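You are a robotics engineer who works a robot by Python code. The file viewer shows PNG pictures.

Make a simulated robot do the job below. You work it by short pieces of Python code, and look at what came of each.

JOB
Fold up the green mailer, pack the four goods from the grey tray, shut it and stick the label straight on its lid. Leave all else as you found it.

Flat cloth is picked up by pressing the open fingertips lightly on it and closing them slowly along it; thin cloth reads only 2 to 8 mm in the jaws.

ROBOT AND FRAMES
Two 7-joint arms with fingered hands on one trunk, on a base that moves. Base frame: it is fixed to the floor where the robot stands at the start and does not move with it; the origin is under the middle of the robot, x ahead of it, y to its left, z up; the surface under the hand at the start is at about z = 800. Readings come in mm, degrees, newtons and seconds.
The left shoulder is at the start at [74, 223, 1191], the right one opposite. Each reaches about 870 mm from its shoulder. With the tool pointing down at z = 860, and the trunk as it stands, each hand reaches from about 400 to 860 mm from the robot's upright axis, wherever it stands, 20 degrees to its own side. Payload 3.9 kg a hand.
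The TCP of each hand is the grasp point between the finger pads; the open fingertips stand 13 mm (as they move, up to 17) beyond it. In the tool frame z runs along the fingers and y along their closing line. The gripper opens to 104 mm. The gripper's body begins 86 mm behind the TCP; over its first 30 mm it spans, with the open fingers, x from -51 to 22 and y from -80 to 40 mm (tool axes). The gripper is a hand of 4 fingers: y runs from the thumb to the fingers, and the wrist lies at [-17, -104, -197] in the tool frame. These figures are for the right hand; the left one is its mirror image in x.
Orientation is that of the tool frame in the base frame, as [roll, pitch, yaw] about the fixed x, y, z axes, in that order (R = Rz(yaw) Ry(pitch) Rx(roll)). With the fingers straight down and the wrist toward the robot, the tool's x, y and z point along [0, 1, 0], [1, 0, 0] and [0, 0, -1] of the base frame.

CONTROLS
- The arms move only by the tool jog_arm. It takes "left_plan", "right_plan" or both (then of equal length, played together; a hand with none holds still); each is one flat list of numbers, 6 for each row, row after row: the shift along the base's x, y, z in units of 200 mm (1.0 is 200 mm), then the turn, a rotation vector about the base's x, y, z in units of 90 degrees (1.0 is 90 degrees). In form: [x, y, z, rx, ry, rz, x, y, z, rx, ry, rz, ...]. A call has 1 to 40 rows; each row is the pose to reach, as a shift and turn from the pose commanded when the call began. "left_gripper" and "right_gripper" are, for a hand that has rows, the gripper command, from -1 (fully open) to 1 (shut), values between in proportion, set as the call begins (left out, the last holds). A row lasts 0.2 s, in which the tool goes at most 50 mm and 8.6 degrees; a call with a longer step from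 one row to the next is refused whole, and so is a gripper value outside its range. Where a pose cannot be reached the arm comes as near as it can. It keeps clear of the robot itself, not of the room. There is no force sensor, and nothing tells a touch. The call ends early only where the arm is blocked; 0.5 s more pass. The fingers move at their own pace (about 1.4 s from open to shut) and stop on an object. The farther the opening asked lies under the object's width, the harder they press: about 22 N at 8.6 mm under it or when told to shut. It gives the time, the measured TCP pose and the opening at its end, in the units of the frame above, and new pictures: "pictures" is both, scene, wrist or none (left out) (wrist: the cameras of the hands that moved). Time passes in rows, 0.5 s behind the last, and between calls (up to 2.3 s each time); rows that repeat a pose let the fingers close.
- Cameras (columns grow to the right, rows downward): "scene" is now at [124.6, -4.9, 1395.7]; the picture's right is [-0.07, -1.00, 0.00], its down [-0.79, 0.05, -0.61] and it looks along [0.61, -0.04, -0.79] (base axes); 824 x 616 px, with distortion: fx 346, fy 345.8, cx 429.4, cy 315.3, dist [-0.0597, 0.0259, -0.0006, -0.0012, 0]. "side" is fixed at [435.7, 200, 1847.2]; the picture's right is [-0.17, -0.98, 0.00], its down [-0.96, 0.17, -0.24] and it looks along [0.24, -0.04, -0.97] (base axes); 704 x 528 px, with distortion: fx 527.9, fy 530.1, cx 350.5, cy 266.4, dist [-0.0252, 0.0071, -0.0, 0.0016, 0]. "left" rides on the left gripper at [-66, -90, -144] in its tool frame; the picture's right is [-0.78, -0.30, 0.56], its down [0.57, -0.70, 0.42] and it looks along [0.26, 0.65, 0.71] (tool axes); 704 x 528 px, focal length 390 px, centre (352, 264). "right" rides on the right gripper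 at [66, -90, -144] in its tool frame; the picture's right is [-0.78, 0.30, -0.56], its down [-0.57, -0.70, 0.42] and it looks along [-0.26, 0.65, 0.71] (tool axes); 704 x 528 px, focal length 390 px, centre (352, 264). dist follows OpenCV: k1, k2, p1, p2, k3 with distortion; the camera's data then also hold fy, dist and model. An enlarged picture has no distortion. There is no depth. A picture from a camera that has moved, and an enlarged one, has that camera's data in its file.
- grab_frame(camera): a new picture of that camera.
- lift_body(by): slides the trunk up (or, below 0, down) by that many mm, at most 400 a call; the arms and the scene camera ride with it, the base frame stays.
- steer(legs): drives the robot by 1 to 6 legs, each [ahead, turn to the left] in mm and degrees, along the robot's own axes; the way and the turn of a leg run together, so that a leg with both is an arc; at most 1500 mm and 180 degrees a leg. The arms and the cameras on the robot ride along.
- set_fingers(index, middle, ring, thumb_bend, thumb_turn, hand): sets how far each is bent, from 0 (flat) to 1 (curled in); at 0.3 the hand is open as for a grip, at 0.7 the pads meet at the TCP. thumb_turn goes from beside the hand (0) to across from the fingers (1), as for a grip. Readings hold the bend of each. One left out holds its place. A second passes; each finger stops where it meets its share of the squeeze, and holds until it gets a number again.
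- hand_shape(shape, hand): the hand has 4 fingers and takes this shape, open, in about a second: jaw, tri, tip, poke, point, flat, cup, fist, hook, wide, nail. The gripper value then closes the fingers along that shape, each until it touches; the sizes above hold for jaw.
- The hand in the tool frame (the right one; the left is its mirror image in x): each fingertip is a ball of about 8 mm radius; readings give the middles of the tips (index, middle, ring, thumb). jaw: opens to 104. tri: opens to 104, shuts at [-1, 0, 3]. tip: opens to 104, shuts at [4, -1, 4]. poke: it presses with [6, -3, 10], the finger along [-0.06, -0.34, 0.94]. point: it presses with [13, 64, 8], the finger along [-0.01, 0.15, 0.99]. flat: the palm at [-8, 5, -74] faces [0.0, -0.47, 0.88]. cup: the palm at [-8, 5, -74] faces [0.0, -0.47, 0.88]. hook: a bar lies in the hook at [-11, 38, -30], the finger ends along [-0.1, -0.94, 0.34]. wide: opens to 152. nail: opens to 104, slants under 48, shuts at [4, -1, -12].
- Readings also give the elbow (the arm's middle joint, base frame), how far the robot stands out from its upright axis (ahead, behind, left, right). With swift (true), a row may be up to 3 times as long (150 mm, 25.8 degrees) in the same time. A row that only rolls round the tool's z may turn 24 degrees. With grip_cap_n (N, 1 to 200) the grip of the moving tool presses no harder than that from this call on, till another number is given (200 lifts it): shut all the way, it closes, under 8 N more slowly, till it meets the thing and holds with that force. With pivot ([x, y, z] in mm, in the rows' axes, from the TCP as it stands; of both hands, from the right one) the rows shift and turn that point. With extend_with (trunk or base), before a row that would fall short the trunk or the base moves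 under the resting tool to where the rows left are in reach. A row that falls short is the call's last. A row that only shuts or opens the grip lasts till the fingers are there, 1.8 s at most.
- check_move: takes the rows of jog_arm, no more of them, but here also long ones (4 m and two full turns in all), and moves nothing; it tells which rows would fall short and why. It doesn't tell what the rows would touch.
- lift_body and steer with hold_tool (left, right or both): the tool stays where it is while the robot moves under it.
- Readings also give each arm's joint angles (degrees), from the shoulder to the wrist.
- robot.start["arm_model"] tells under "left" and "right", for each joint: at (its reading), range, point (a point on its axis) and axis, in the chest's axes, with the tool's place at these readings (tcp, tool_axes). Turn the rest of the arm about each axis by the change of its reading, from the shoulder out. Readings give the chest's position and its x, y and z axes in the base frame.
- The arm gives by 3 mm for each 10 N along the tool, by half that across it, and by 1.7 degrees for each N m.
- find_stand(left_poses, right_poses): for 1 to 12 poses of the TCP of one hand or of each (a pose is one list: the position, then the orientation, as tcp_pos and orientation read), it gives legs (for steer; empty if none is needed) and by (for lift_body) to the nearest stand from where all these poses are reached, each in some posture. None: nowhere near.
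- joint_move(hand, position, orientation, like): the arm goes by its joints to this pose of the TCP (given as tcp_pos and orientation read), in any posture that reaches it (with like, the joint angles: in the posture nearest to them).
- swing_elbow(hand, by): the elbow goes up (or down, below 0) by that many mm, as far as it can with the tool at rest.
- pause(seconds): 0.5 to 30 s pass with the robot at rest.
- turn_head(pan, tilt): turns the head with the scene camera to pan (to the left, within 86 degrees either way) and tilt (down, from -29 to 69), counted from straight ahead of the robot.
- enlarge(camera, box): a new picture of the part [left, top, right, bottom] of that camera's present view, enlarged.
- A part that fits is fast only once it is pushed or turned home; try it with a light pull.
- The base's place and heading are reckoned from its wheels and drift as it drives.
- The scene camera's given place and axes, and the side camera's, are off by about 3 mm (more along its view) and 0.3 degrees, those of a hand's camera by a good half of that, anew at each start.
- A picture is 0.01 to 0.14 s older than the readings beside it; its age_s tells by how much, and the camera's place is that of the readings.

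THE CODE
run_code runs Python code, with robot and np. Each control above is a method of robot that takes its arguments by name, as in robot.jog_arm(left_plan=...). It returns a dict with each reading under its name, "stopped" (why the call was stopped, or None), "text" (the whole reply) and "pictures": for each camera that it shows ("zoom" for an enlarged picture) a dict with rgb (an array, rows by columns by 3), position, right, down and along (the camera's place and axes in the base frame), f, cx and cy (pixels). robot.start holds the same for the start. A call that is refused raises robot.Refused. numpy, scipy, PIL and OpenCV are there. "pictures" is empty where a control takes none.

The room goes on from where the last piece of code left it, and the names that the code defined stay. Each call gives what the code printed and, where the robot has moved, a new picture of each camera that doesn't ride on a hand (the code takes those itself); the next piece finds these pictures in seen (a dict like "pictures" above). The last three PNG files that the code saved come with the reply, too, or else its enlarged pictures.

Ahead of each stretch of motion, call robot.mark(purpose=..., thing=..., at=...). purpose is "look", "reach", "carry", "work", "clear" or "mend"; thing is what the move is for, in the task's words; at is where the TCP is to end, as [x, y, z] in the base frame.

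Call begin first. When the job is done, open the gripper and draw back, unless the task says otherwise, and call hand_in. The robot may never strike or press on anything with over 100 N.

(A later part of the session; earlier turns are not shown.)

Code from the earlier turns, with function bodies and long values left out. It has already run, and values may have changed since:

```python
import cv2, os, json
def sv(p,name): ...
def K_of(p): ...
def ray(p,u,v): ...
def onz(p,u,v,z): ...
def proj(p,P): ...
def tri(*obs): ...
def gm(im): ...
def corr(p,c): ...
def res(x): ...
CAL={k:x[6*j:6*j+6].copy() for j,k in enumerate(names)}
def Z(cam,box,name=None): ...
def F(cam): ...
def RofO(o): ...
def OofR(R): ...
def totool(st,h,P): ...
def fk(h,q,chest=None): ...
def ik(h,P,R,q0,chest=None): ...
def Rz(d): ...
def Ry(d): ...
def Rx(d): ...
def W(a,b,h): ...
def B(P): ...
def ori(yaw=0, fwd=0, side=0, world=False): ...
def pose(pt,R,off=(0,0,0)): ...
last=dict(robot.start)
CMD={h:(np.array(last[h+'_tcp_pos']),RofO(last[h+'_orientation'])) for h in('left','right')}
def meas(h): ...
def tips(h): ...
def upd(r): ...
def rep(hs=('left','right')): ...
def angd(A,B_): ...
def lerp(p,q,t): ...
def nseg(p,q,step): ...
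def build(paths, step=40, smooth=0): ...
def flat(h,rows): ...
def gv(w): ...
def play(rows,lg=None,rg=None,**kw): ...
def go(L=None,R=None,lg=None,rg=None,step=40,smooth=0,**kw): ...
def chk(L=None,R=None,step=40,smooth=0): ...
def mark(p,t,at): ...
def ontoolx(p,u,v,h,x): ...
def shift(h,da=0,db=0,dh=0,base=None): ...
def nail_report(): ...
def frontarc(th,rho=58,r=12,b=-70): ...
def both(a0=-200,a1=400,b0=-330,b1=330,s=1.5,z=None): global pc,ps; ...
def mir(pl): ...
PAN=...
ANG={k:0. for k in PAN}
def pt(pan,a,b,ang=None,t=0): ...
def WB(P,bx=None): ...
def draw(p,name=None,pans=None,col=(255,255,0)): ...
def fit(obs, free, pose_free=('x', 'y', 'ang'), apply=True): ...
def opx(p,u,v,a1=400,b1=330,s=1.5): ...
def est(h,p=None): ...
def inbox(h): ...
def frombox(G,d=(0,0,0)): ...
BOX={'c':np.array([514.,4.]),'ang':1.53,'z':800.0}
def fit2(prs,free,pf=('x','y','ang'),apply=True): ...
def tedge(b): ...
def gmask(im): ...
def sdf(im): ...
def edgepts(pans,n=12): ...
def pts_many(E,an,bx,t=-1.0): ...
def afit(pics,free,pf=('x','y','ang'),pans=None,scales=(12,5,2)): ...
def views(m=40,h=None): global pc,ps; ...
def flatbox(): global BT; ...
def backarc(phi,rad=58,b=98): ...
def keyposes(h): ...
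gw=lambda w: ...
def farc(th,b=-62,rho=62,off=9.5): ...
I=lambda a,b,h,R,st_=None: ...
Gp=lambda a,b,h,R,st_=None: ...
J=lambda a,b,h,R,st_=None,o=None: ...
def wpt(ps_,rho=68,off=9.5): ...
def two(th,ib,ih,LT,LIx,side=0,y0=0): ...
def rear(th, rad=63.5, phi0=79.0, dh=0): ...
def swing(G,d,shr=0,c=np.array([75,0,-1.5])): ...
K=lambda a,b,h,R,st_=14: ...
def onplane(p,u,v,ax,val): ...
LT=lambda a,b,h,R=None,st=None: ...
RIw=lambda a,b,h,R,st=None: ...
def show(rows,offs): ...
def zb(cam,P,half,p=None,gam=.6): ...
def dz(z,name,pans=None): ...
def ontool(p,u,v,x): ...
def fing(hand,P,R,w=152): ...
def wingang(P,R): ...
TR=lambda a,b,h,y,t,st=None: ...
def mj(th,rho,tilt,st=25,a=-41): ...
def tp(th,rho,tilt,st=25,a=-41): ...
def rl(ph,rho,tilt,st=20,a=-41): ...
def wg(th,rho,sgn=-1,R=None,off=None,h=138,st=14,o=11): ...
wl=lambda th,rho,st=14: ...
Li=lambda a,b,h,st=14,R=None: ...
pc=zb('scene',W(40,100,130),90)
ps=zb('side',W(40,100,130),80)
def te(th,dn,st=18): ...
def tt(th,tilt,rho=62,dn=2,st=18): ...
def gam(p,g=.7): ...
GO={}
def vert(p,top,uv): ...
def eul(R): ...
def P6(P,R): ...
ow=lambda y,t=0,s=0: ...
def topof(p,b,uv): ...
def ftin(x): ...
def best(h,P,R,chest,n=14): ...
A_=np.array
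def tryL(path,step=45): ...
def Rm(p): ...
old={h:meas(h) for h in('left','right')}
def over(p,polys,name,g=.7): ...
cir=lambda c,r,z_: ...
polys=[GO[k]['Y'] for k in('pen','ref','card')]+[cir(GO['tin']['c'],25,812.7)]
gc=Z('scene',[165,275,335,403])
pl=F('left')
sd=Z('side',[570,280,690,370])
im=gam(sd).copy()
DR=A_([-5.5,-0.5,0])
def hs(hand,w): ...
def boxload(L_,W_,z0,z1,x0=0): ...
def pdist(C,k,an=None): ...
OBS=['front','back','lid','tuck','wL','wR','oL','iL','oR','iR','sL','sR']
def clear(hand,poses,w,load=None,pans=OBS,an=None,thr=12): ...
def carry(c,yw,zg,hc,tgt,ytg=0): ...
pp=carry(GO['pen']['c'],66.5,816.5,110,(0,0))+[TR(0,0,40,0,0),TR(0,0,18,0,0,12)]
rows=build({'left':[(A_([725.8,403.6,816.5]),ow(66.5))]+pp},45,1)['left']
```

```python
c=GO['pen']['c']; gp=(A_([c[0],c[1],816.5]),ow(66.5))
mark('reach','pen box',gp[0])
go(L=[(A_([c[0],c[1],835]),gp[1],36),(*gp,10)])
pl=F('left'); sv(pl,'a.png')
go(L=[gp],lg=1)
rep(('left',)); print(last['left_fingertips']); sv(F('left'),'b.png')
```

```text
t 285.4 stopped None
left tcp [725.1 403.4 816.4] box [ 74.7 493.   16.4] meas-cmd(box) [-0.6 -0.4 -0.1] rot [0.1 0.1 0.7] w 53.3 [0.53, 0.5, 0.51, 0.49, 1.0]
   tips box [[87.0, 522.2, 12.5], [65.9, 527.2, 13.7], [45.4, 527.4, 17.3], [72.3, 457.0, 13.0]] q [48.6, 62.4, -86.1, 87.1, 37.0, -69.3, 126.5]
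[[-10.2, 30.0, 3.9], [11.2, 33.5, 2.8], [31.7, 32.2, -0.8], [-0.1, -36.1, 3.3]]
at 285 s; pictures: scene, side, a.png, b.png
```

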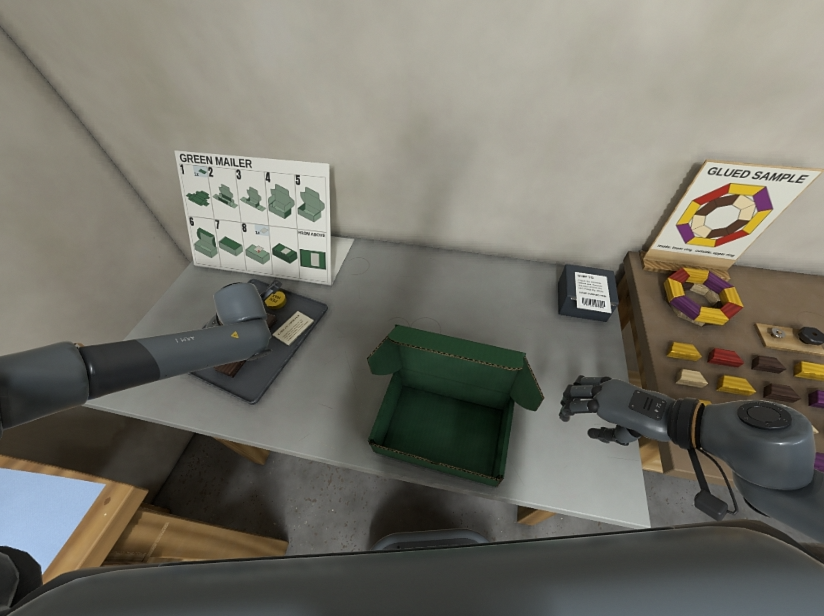

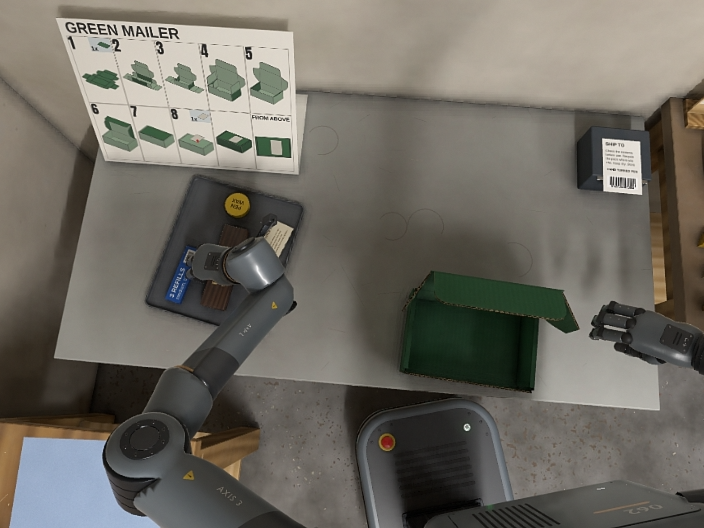

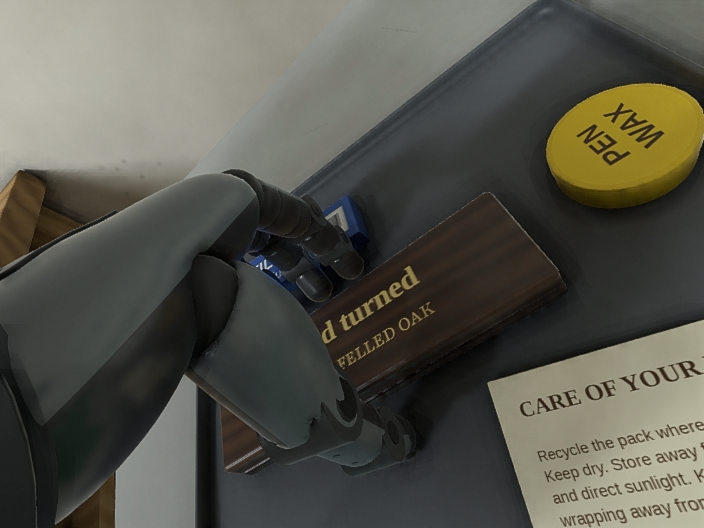

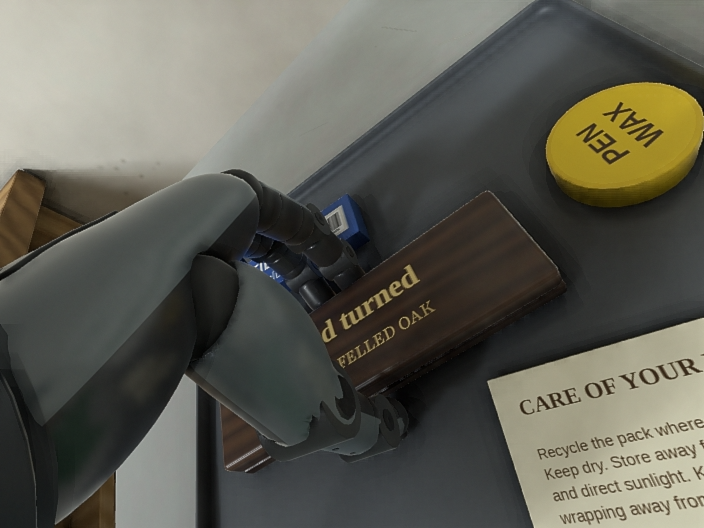

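```python
plA=pl; offA=meas('left')[0]-CMD['left'][0]
print('card corner',(onz(pl,488,381,803.8)-offA-GO['card']['Y'][3]).round(1))
pp=carry(GO['pen']['c'],66.5,816.5,110,(0,0))
mark('carry','pen box',W(0,0,17))
go(L=pp[:2],step=45)
rep(('left',)); print(last['left_fingertips']); sv(F('left'),'b.png')
```

```text
card corner [0.4 3.4 0.3]
t 286.7 stopped None
left tcp [707.6 384.5 893.8] box [ 64.3 469.5  93.8] meas-cmd(box) [-3.3 -0.2 -1.2] rot [ 0.2 -0.2  0.9] w 29.0 [0.59, 0.6, 0.6, 0.57, 1.0]
   tips box [[76.3, 491.3, 89.6], [54.9, 491.3, 90.2], [35.5, 493.9, 93.9], [62.2, 445.8, 90.6]] q [51.9, 72.6, -83.2, 104.4, 39.4, -77.4, 126.0]
[[-9.8, 22.9, 4.3], [11.5, 20.7, 3.7], [31.1, 21.4, 0.0], [-0.4, -23.8, 3.1]]
at 287 s; pictures: scene, side, b.png
```

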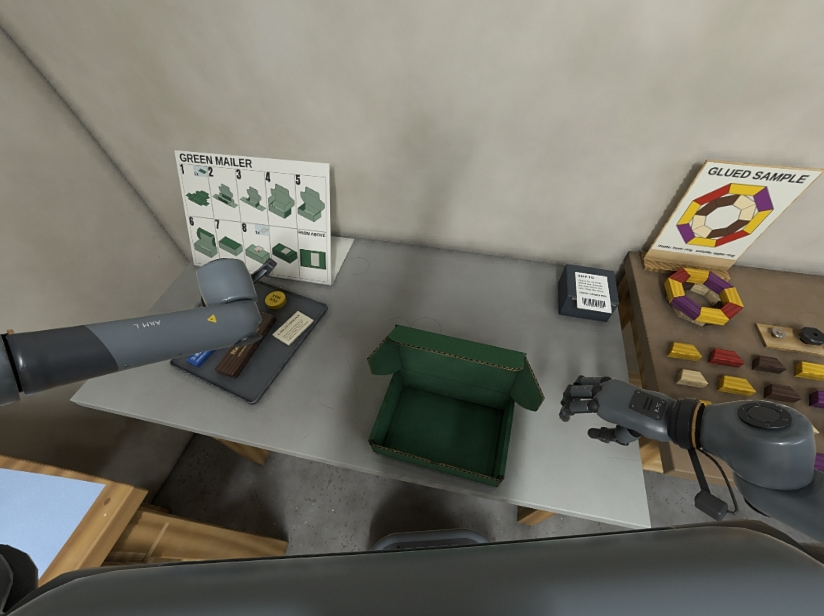

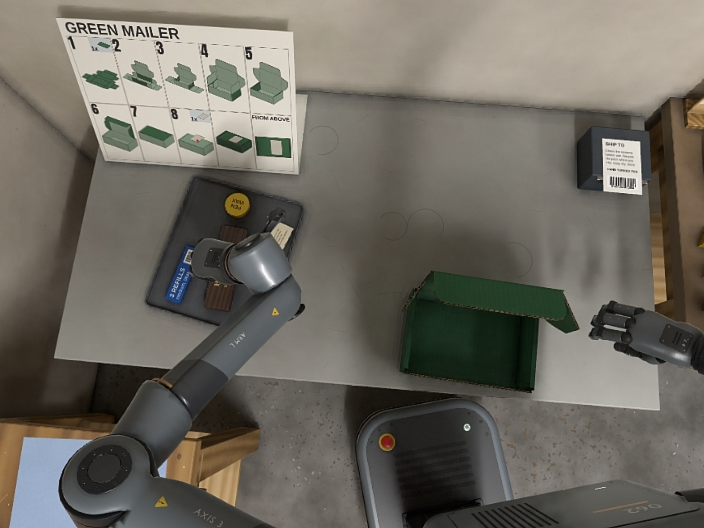

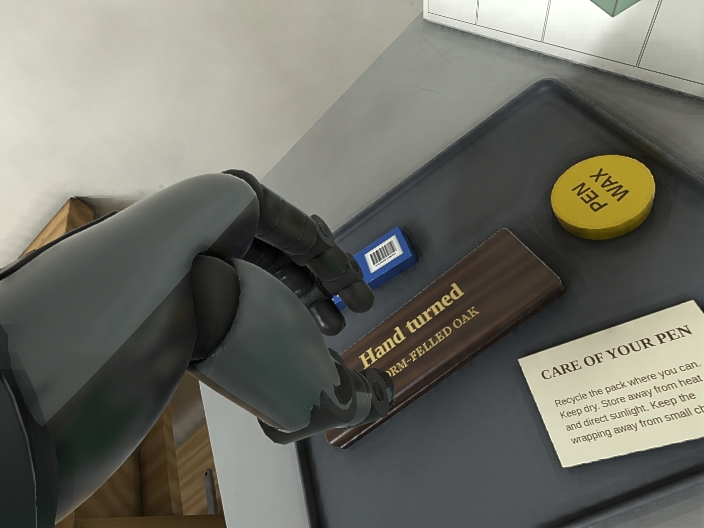

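```python
pl=F('left'); offA=meas('left')[0]-CMD['left'][0]
over(pl,[GO[k]['Y']+offA for k in('pen','ref','card')],'a.png')
gp=(A_([c[0]+.5,c[1]-.5,816]),ow(66))
mark('mend','pen box',gp[0])
go(L=[(A_([c[0]-4,c[1]-4,868]),gp[1],16),(A_([c[0],c[1],836]),gp[1],32),(*gp,10)],lg=gw(68))
rep(('left',))
def hold(h,n,g=None,**kw):
    r=upd(robot.jog_arm(**{h+'_plan':[0.]*6*n},**({h+'_gripper':g} if g is not None else {}),**kw)); print('t',r['clock'],'w',r[h+'_grip_width'],r[h+'_bend'],r[h+'_fingertips']); return r
hold('left',6,1)
sv(F('left'),'b.png')
```

```text
t 289.6 stopped None
left tcp [726.1 404.6 817.3] box [ 75.3 494.5  17.3] meas-cmd(box) [-0.7  1.4  1.3] rot [ 0.3 -0.1  0.5] w 68.8 [0.44, 0.44, 0.44, 0.44, 0.99]
   tips box [[89.5, 534.2, 14.0], [67.8, 536.4, 13.0], [46.2, 537.6, 16.8], [71.3, 451.2, 14.4]] q [47.6, 62.2, -84.8, 86.9, 36.0, -69.4, 125.6]
t 291.3 w 46.6 [0.54, 0.53, 0.57, 0.5, 0.99] [[-8.7, 27.2, 5.5], [11.3, 29.2, 3.8], [31.8, 25.5, -0.3], [-0.4, -36.2, 2.5]]
at 291 s; pictures: scene, side, a.png, b.png
```

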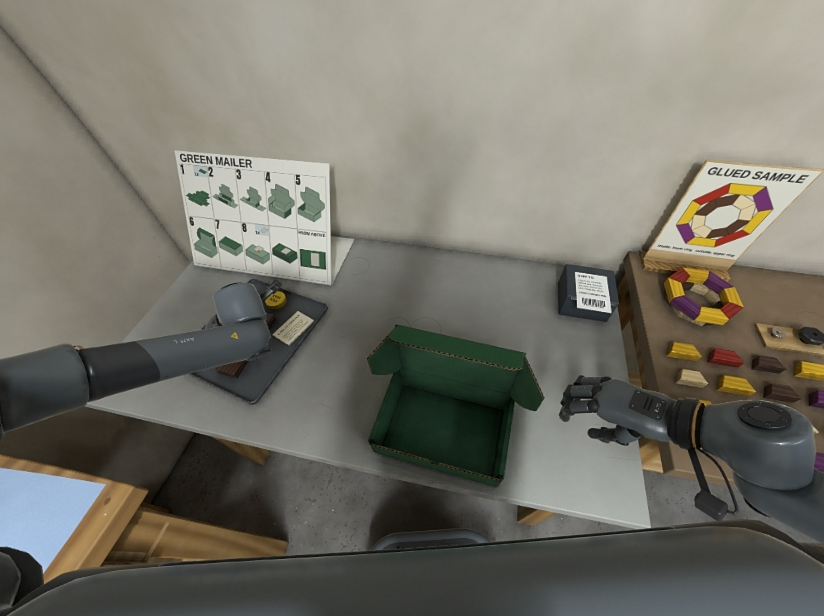

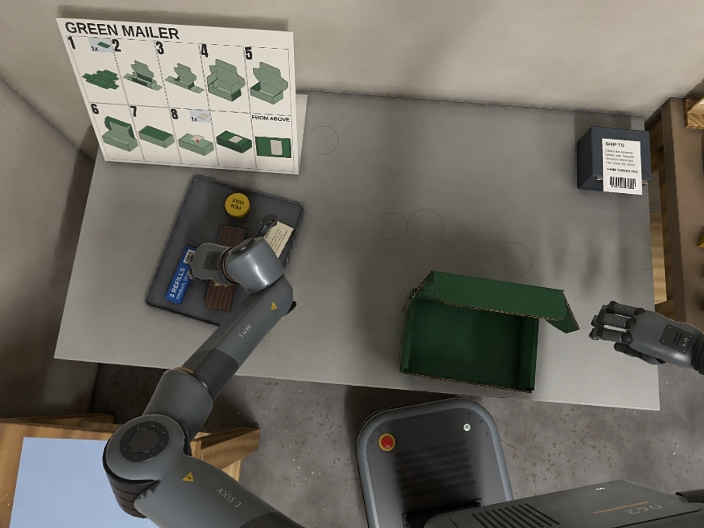

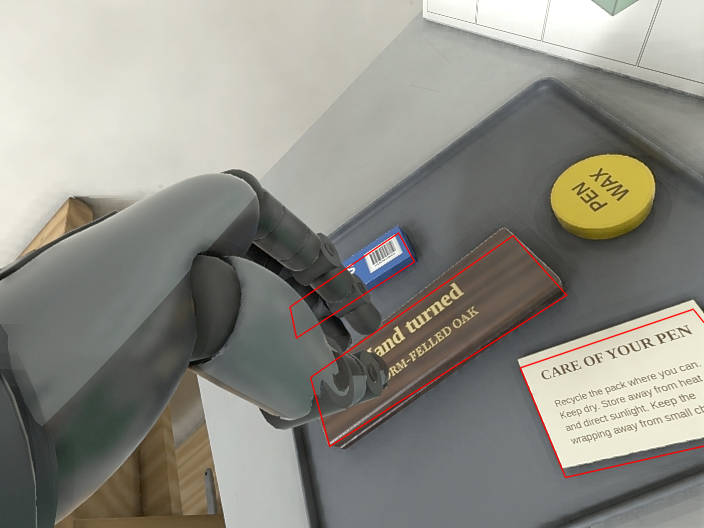

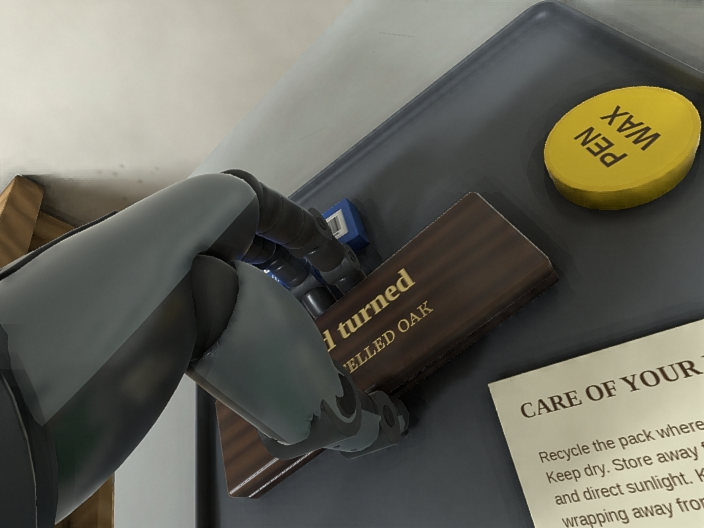

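```python
mark('carry','pen box',W(0,0,17))
go(L=[(A_([c[0],c[1],826]),gp[1],10),(A_([c[0]-1,c[1]-2,850]),gp[1],24)])
rep(('left',)); print(last['left_fingertips']); pl=F('left'); sv(pl,'b.png')
```

```text
t 292.6 stopped None
left tcp [724.1 405.9 849.7] box [ 73.  495.   49.7] meas-cmd(box) [-2.   3.8 -0.3] rot [ 0.3 -0.1  0.5] w 39.5 [0.55, 0.56, 0.57, 0.54, 1.0]
   tips box [[84.7, 522.0, 45.4], [64.1, 523.7, 45.8], [43.0, 523.3, 50.1], [70.3, 460.6, 46.6]] q [49.5, 66.7, -84.1, 93.0, 38.0, -72.1, 125.0]
[[-9.4, 27.8, 4.4], [11.2, 27.8, 4.0], [32.2, 25.7, -0.3], [-0.2, -34.6, 2.9]]
at 293 s; pictures: scene, side, b.png
```

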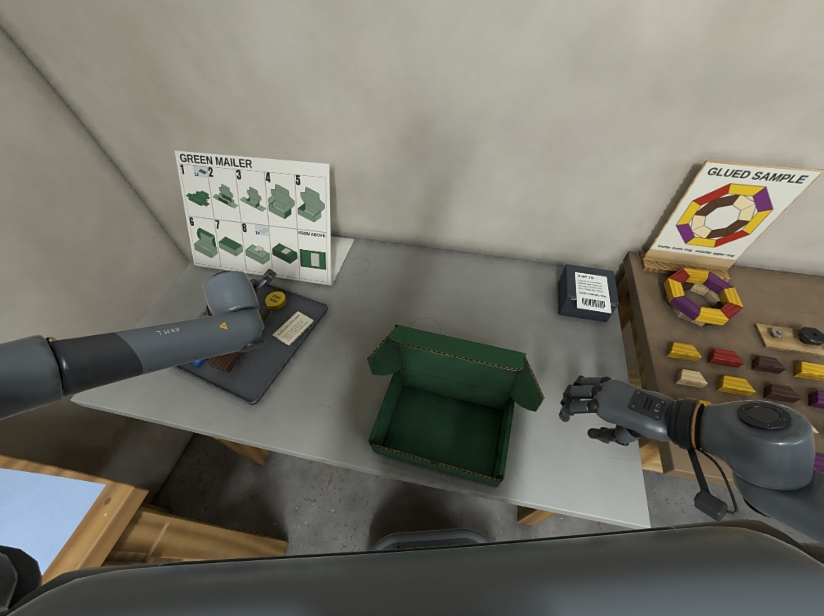

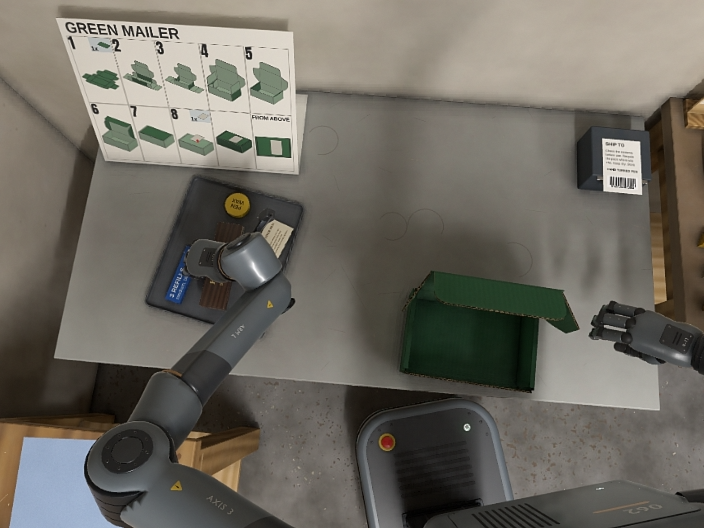

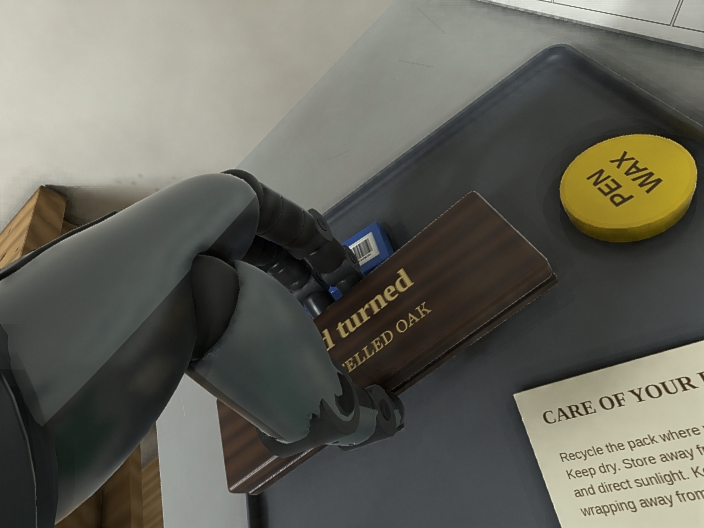

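```python
def intool(h,p,u,v,z_):
    P,R=meas(h); o,d=ray(p,u,v); o=(o-P)@R; d=d@R; return (o+d*(z_-o[2])/d[2]).round(1)
for uv,z_ in [((474,191),-4),((550,262),-4),((558,278),7),((229,490),-4),((252,495),7)]: print(uv,intool('left',pl,*uv,z_))
sd=Z('side',[170,210,290,320]); sv(gam(sd),'a.png')
gc=Z('scene',[185,300,295,390]); sv(gam(gc),'b.png')
```

```text
(474, 191) [-79.7  28.4  -4. ]
(550, 262) [-83.5 -19.6  -4. ]
(558, 278) [-83.3 -21.4   7. ]
(229, 490) [ 84.7 -30.3  -4. ]
(252, 495) [ 82.  -33.4   7. ]
at 293 s; pictures: a.png, b.png
```

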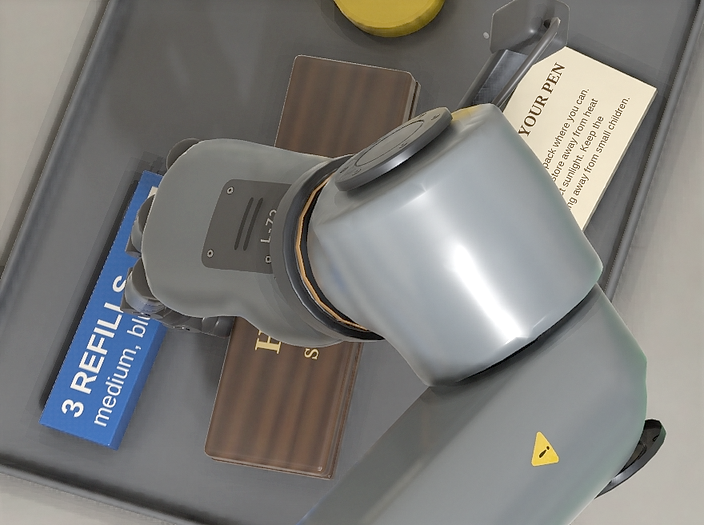

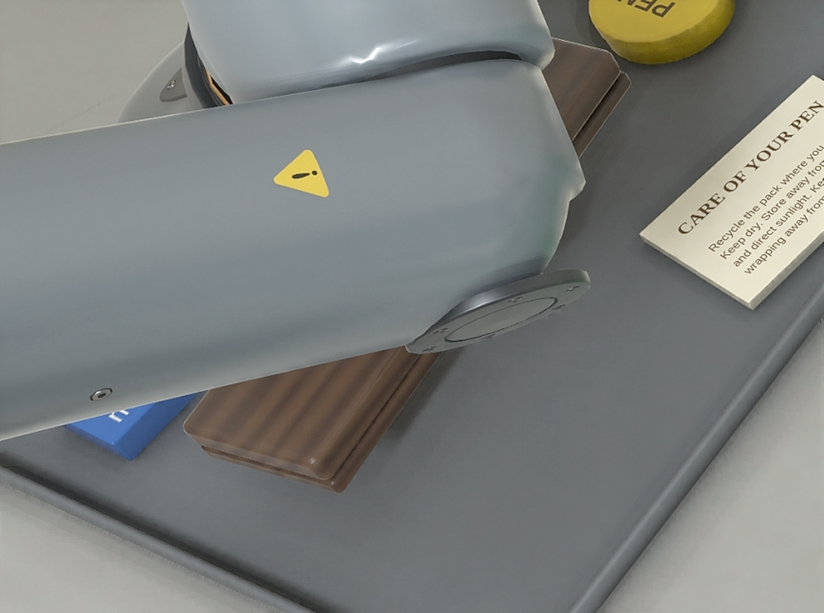

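```python
pp=carry(GO['pen']['c'],66,816.5,110,(1,-1.5),-3.7)[1:]+[TR(1,-1.5,40,-3.7,0)]
rows=build({'left':pp},45,1)['left']; clear('left',rows,50,boxload(171,58,-5,17))
mark('carry','pen box',W(1,-1.5,16))
go(L=pp,step=45,smooth=1)
rep(('left',)); pl=F('left'); draw({**pl,'rgb':gam(pl)},'a.png',['base','back','front','iR'])
views(70); draw({**ps,'rgb':gam(ps)},'b.png',['base','back','front','lid'])
```

```text
17 [-1.  1. 91.] middle-lid:11
18 [ 1. -1. 67.] middle-lid:9
19 [ 1. -1. 40.] middle-back:11 middle-lid:10
t 297.2 stopped None
left tcp [493.8 -37.1 837.5] box [-2.7  1.5 37.5] meas-cmd(box) [-3.7  3.  -2.5] rot [0.  0.1 1. ] w 39.1 [0.55, 0.56, 0.57, 0.54, 1.0]
   tips box [[24.6, -9.2, 33.1], [23.3, 11.0, 33.8], [24.5, 32.5, 37.8], [-37.3, 2.9, 34.7]] q [34.2, 37.5, -92.6, 120.3, -6.1, -73.7, 84.9]
at 297 s; pictures: scene, side, a.png, b.png
```

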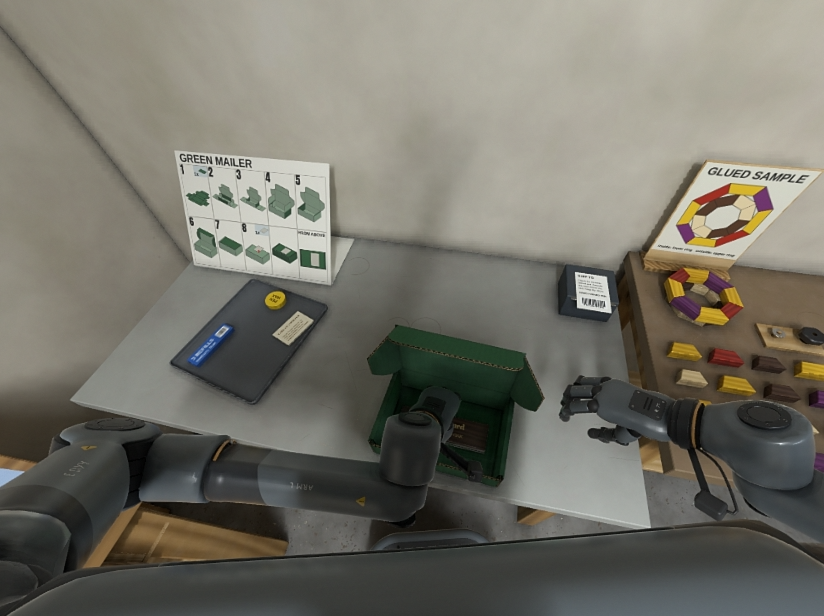

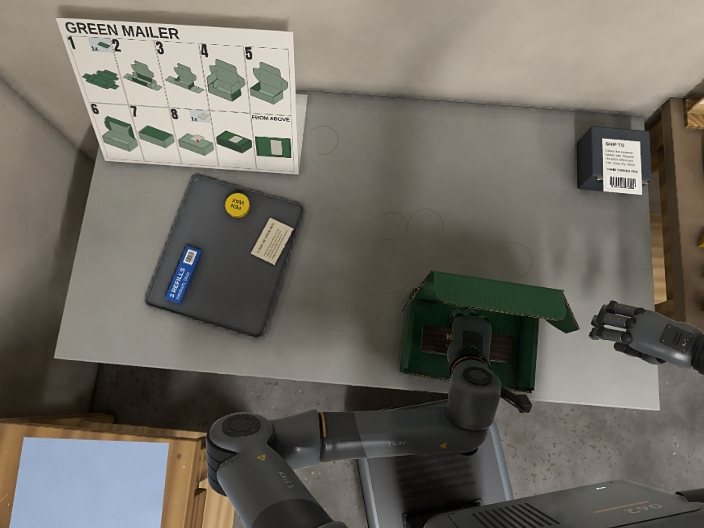

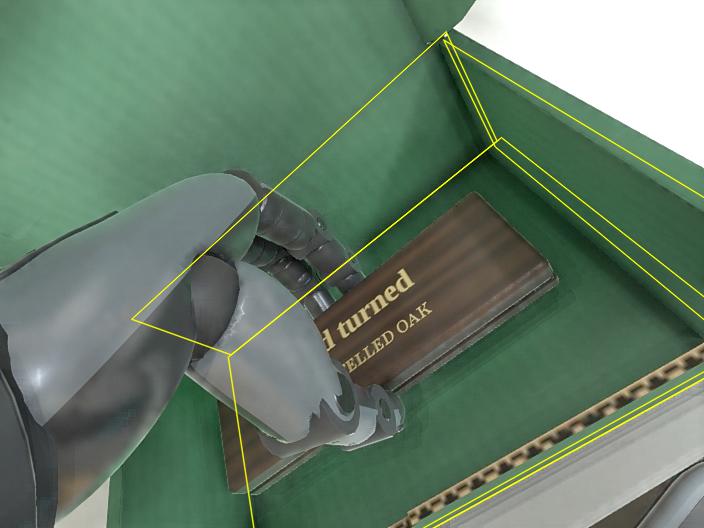

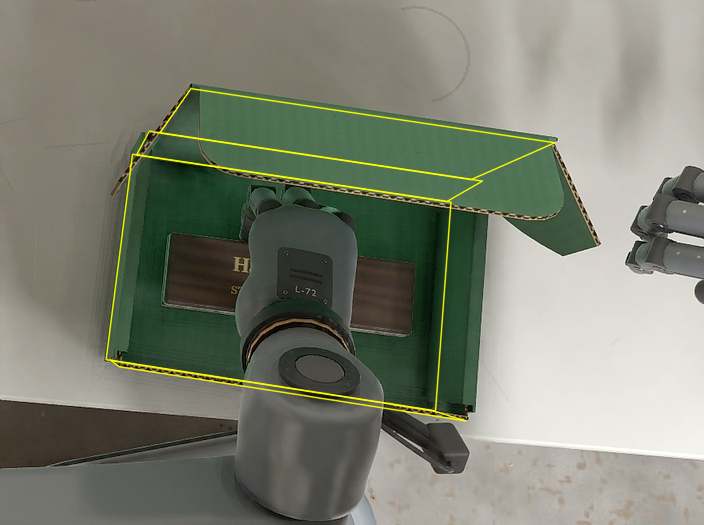

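```python
go(L=[TR(3.5,-3,24,-4,0,16),TR(4,-3,16.5,-4,0,5)])
rep(('left',))
mark('clear','pen box',CMD['left'][0])
hold('left',2,gw(63))
rep(('left',)); pl=F('left'); sv(gam(pl),'a.png')
for k in('ref','card','tin'):
    GO[k]['c']=GO[k]['c']+[.5,2.5,0]
    if 'Y' in GO[k]: GO[k]['Y']=GO[k]['Y']+[.5,2.5,0]
polys=[GO[k]['Y'] for k in('ref','card')]+[cir(GO['tin']['c'],25,812.7)]
gs=Z('side',[140,185,316,317]); over(gs,polys,'b.png')
```

```text
t 298.5 stopped None
left tcp [499.1 -42.5 816.6] box [ 4.1 -1.9 16.6] meas-cmd(box) [0.1 1.1 0.1] rot [-0.  -0.   0.8] w 39.0 [0.55, 0.56, 0.57, 0.55, 1.0]
   tips box [[31.3, -12.8, 12.2], [30.1, 7.4, 12.9], [31.5, 28.9, 16.9], [-30.5, -0.2, 13.7]] q [33.4, 35.9, -93.0, 115.9, -7.3, -70.6, 85.2]
t 300.2 w 54.5 [0.49, 0.47, 0.46, 0.51, 1.0] [[-9.9, 35.8, 3.8], [10.5, 39.3, 2.9], [32.8, 38.4, 0.2], [0.6, -31.0, 2.9]]
t 300.2 stopped None
left tcp [499.  -42.4 816.1] box [ 3.9 -1.8 16.1] meas-cmd(box) [-0.1  1.2 -0.4] rot [0.  0.1 0.8] w 54.5 [0.49, 0.47, 0.46, 0.51, 1.0]
   tips box [[39.1, -13.7, 12.2], [43.8, 6.5, 13.1], [44.1, 28.8, 15.8], [-27.0, 0.5, 13.3]] q [33.4, 35.9, -93.0, 115.9, -7.3, -70.6, 85.2]
at 300 s; pictures: scene, side, a.png, b.png
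```

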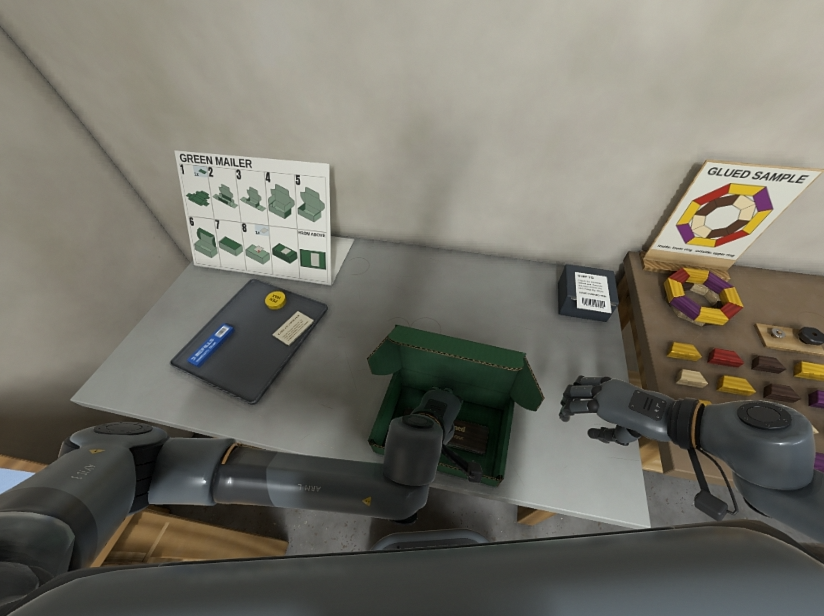

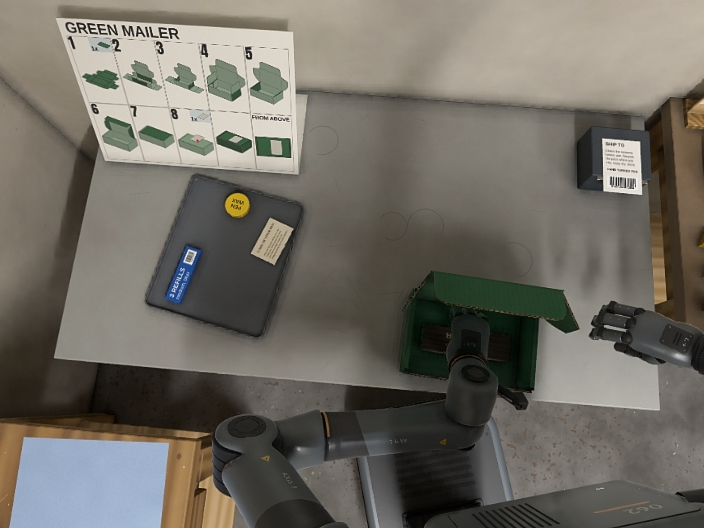

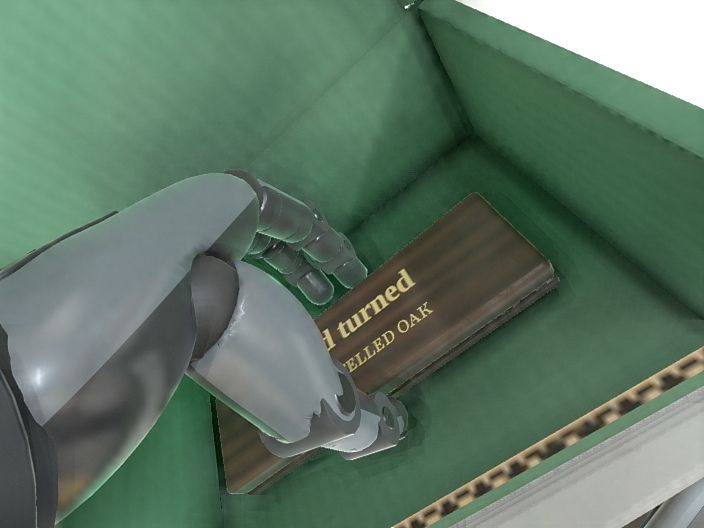

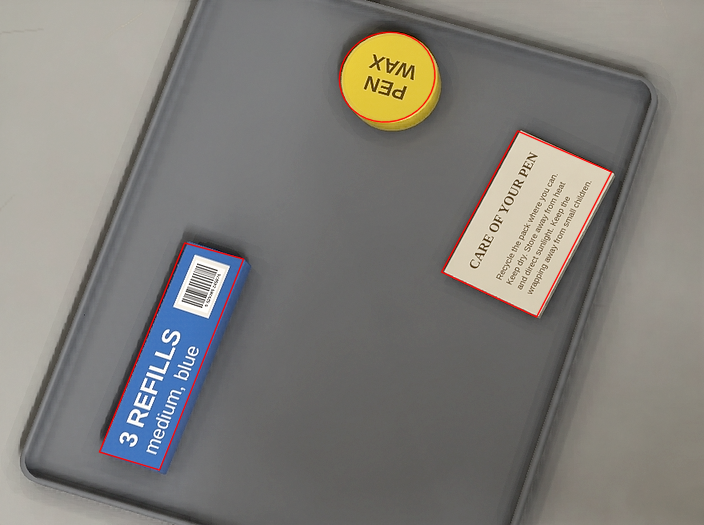

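```python
mark('clear','pen box',W(0,0,45))
go(L=[TR(1.5,-3,19,-4,0,5),TR(1,-3,48,-4,0,20)],lg=gw(66))
rep(('left',))
def back(c,yw,y_from=0,hc=100,zp=860):
    y0=yw-BOX['ang']; f=lambda t:y_from+(y0-y_from)*t
    return [TR(-6,10,hc-6,f(.02),0),TR(-36,66,hc+2,f(.18),0),TR(-42,150,hc+2,f(.4),0),TR(-25,250,hc,f(.62),0),(A_([c[0]-22,c[1]-60,zp+22]),ow(yw-(y0-y_from)*.1)),(A_([c[0],c[1],zp-10]),ow(yw))]
c=GO['ref']['c']; yw=GO['ref']['ang']+90
bp=back(c,yw,-4)+[(A_([c[0],c[1],832]),ow(yw),20)]
rows=build({'left':bp},45,1)['left']; clear('left',rows,66); tryL(bp)
mark('reach','refills box',[c[0],c[1],814])
go(L=bp,lg=gw(50),step=48,smooth=1)
rep(('left',)); pl=F('left'); offA=meas('left')[0]-CMD['left'][0]; print(offA); over(pl,[GO[k]['Y']+offA for k in('ref','card')]+[cir(GO['tin']['c']+offA,25,812.7)],'a.png')
views(70); draw({**ps,'rgb':gam(ps)},'b.png',['base','back','front','lid'])
```

```text
t 301.2 stopped None
left tcp [493.9 -39.7 848.2] box [-1.8 -0.9 48.2] meas-cmd(box) [-2.8  2.1  0.2] rot [0.  0.1 0.8] w 64.7 [0.45, 0.45, 0.45, 0.46, 0.99]
   tips box [[37.9, -15.0, 44.2], [39.4, 7.6, 44.3], [41.4, 29.7, 47.9], [-43.5, 1.2, 44.4]] q [34.7, 37.6, -91.8, 121.6, -5.0, -74.5, 83.9]
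0 [-3.  3. 71.] middle-lid:8
4 [-38.  94. 102.] ring-wL:5
5 [-40. 122. 102.] index-wL:-2
20 every row is in reach
t 305.5 stopped None
left tcp [727.1 494.7 831.7] box [ 47.3 580.1  31.7] meas-cmd(box) [-0.3  3.3 -0.3] rot [-0.2 -0.1  0.6] w 49.6 [0.51, 0.51, 0.51, 0.51, 1.0]
   tips box [[61.7, 610.1, 27.8], [40.2, 614.1, 27.7], [21.1, 617.0, 31.2], [42.7, 546.4, 28.9]] q [29.8, 63.4, -58.3, 80.4, 29.4, -64.3, 105.2]
[ 0.75622582  3.22442562 -0.3       ]
at 305 s; pictures: scene, side, a.png, b.png
```

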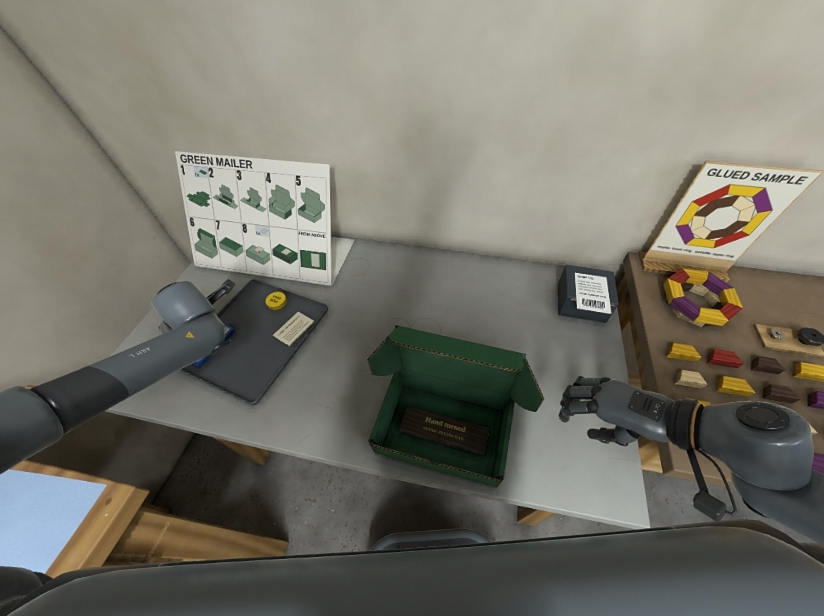

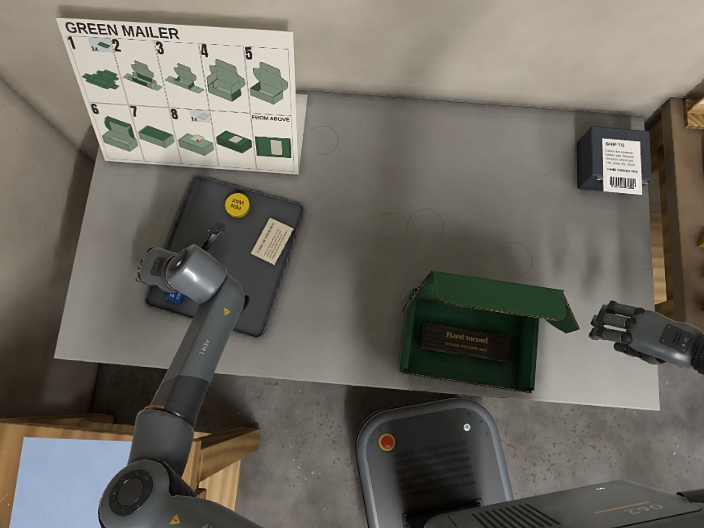

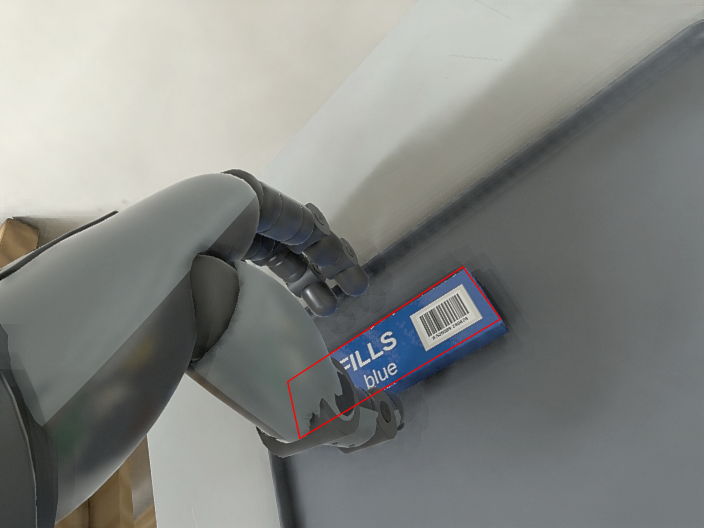

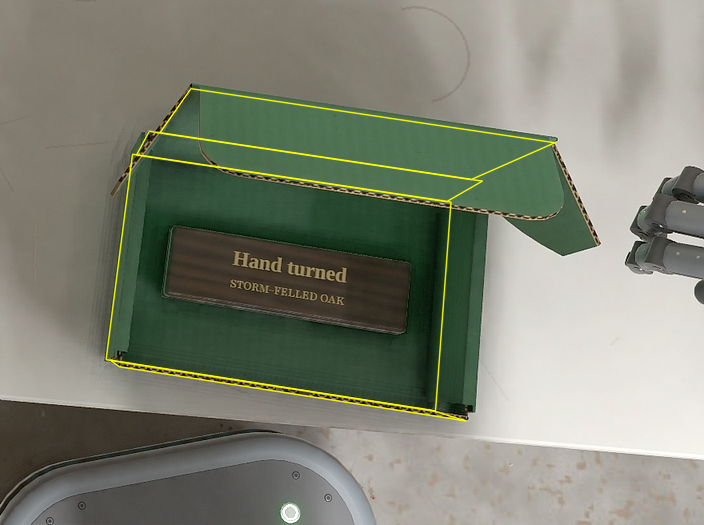

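```python
pen=A_([B(onz(ps,u_,v_,820)) for u_,v_ in[(172,226),(410,262),(405,331),(164,296)]]); print('pen in box',pen.mean(0).round(1),pen.round(0).tolist())
gp=(A_([c[0],c[1]-.7,814]),ow(yw))
go(L=[(*gp,9)])
rep(('left',))
hold('left',7,1)
sv(gam(F('left')),'a.png')
```

```text
pen in box [-1.3 -1.  20. ] [[23.0, 84.0, 20.0], [23.0, -86.0, 20.0], [-25.0, -86.0, 20.0], [-27.0, 84.0, 20.0]]
t 306.4 stopped None
left tcp [726.5 492.8 817.2] box [ 47.3 578.1  17.2] meas-cmd(box) [-0.5  2.   3.2] rot [ 0.2 -0.   0.8] w 49.7 [0.51, 0.51, 0.51, 0.51, 1.0]
   tips box [[61.6, 608.2, 13.4], [40.1, 612.1, 13.4], [21.0, 614.9, 17.1], [42.8, 544.4, 14.2]] q [29.5, 61.4, -58.9, 77.9, 28.0, -63.3, 105.8]
t 308.3 w 22.9 [0.63, 0.63, 0.63, 0.6, 1.0] [[-8.8, 17.5, 3.9], [10.4, 16.6, 3.7], [30.8, 16.8, 0.9], [-0.2, -25.3, 3.2]]
at 308 s; pictures: scene, side, a.png
```

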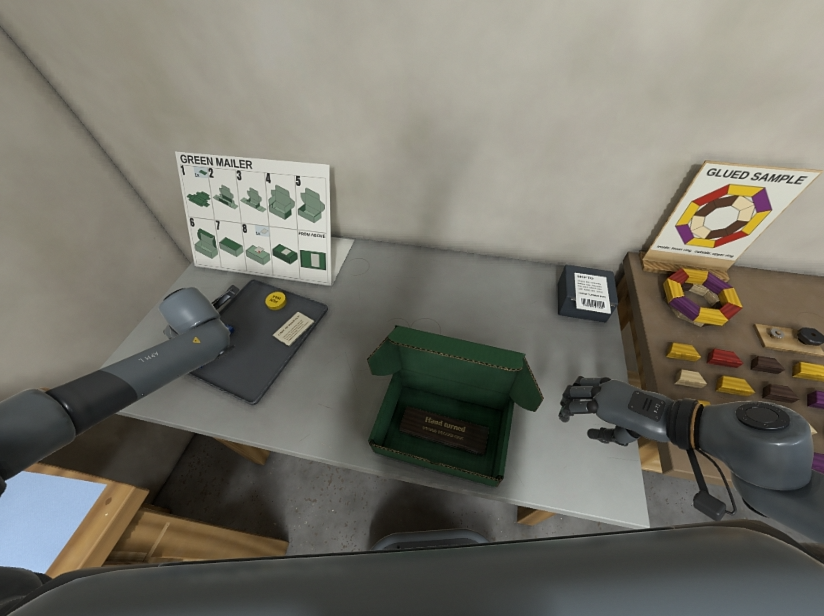

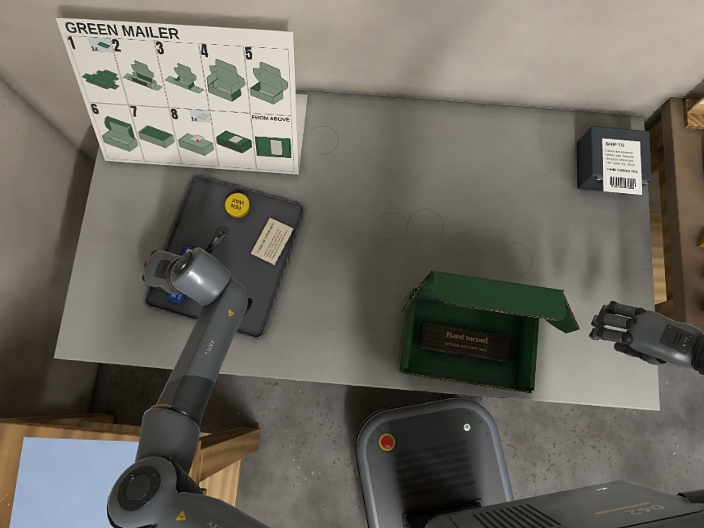

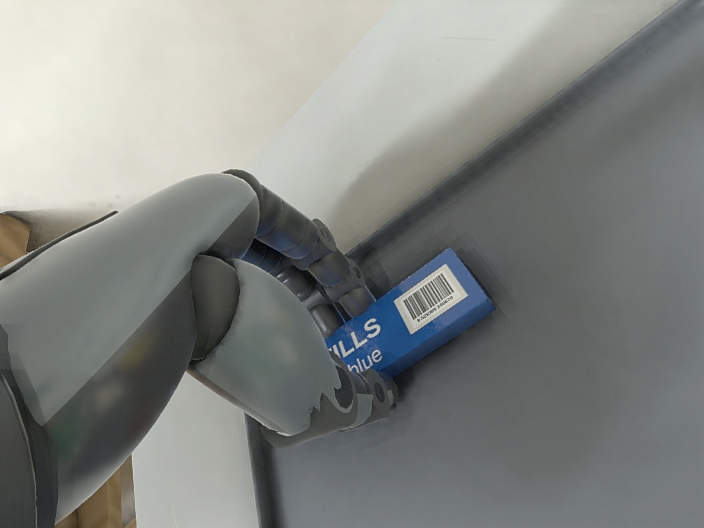

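```python
pl0=F('left')
mark('carry','refills box',W(0,27,36))
go(L=[(A_([c[0],c[1]-1,824]),gp[1],10),(A_([c[0]-3,c[1]-6,856]),gp[1],32)])
rep(('left',)); print(last['left_fingertips']); pl=F('left'); sv(gam(pl),'b.png')
sd=Z('side',[140,210,260,320]); sv(gam(sd),'a.png')
```

```text
t 309.6 stopped None
left tcp [721.9 488.8 855.6] box [ 44.3 572.8  55.6] meas-cmd(box) [-2.4  2.7 -0.4] rot [ 0.2 -0.   0.6] w 22.1 [0.63, 0.63, 0.64, 0.6, 1.0]
   tips box [[55.5, 588.9, 51.7], [36.3, 590.8, 52.0], [16.1, 592.4, 55.5], [40.9, 547.8, 52.3]] q [29.9, 67.1, -57.6, 86.3, 30.9, -67.5, 105.8]
[[-8.8, 17.5, 3.9], [10.4, 16.6, 3.7], [30.7, 15.4, 0.2], [-0.2, -25.3, 3.2]]
at 310 s; pictures: scene, side, b.png, a.png
```

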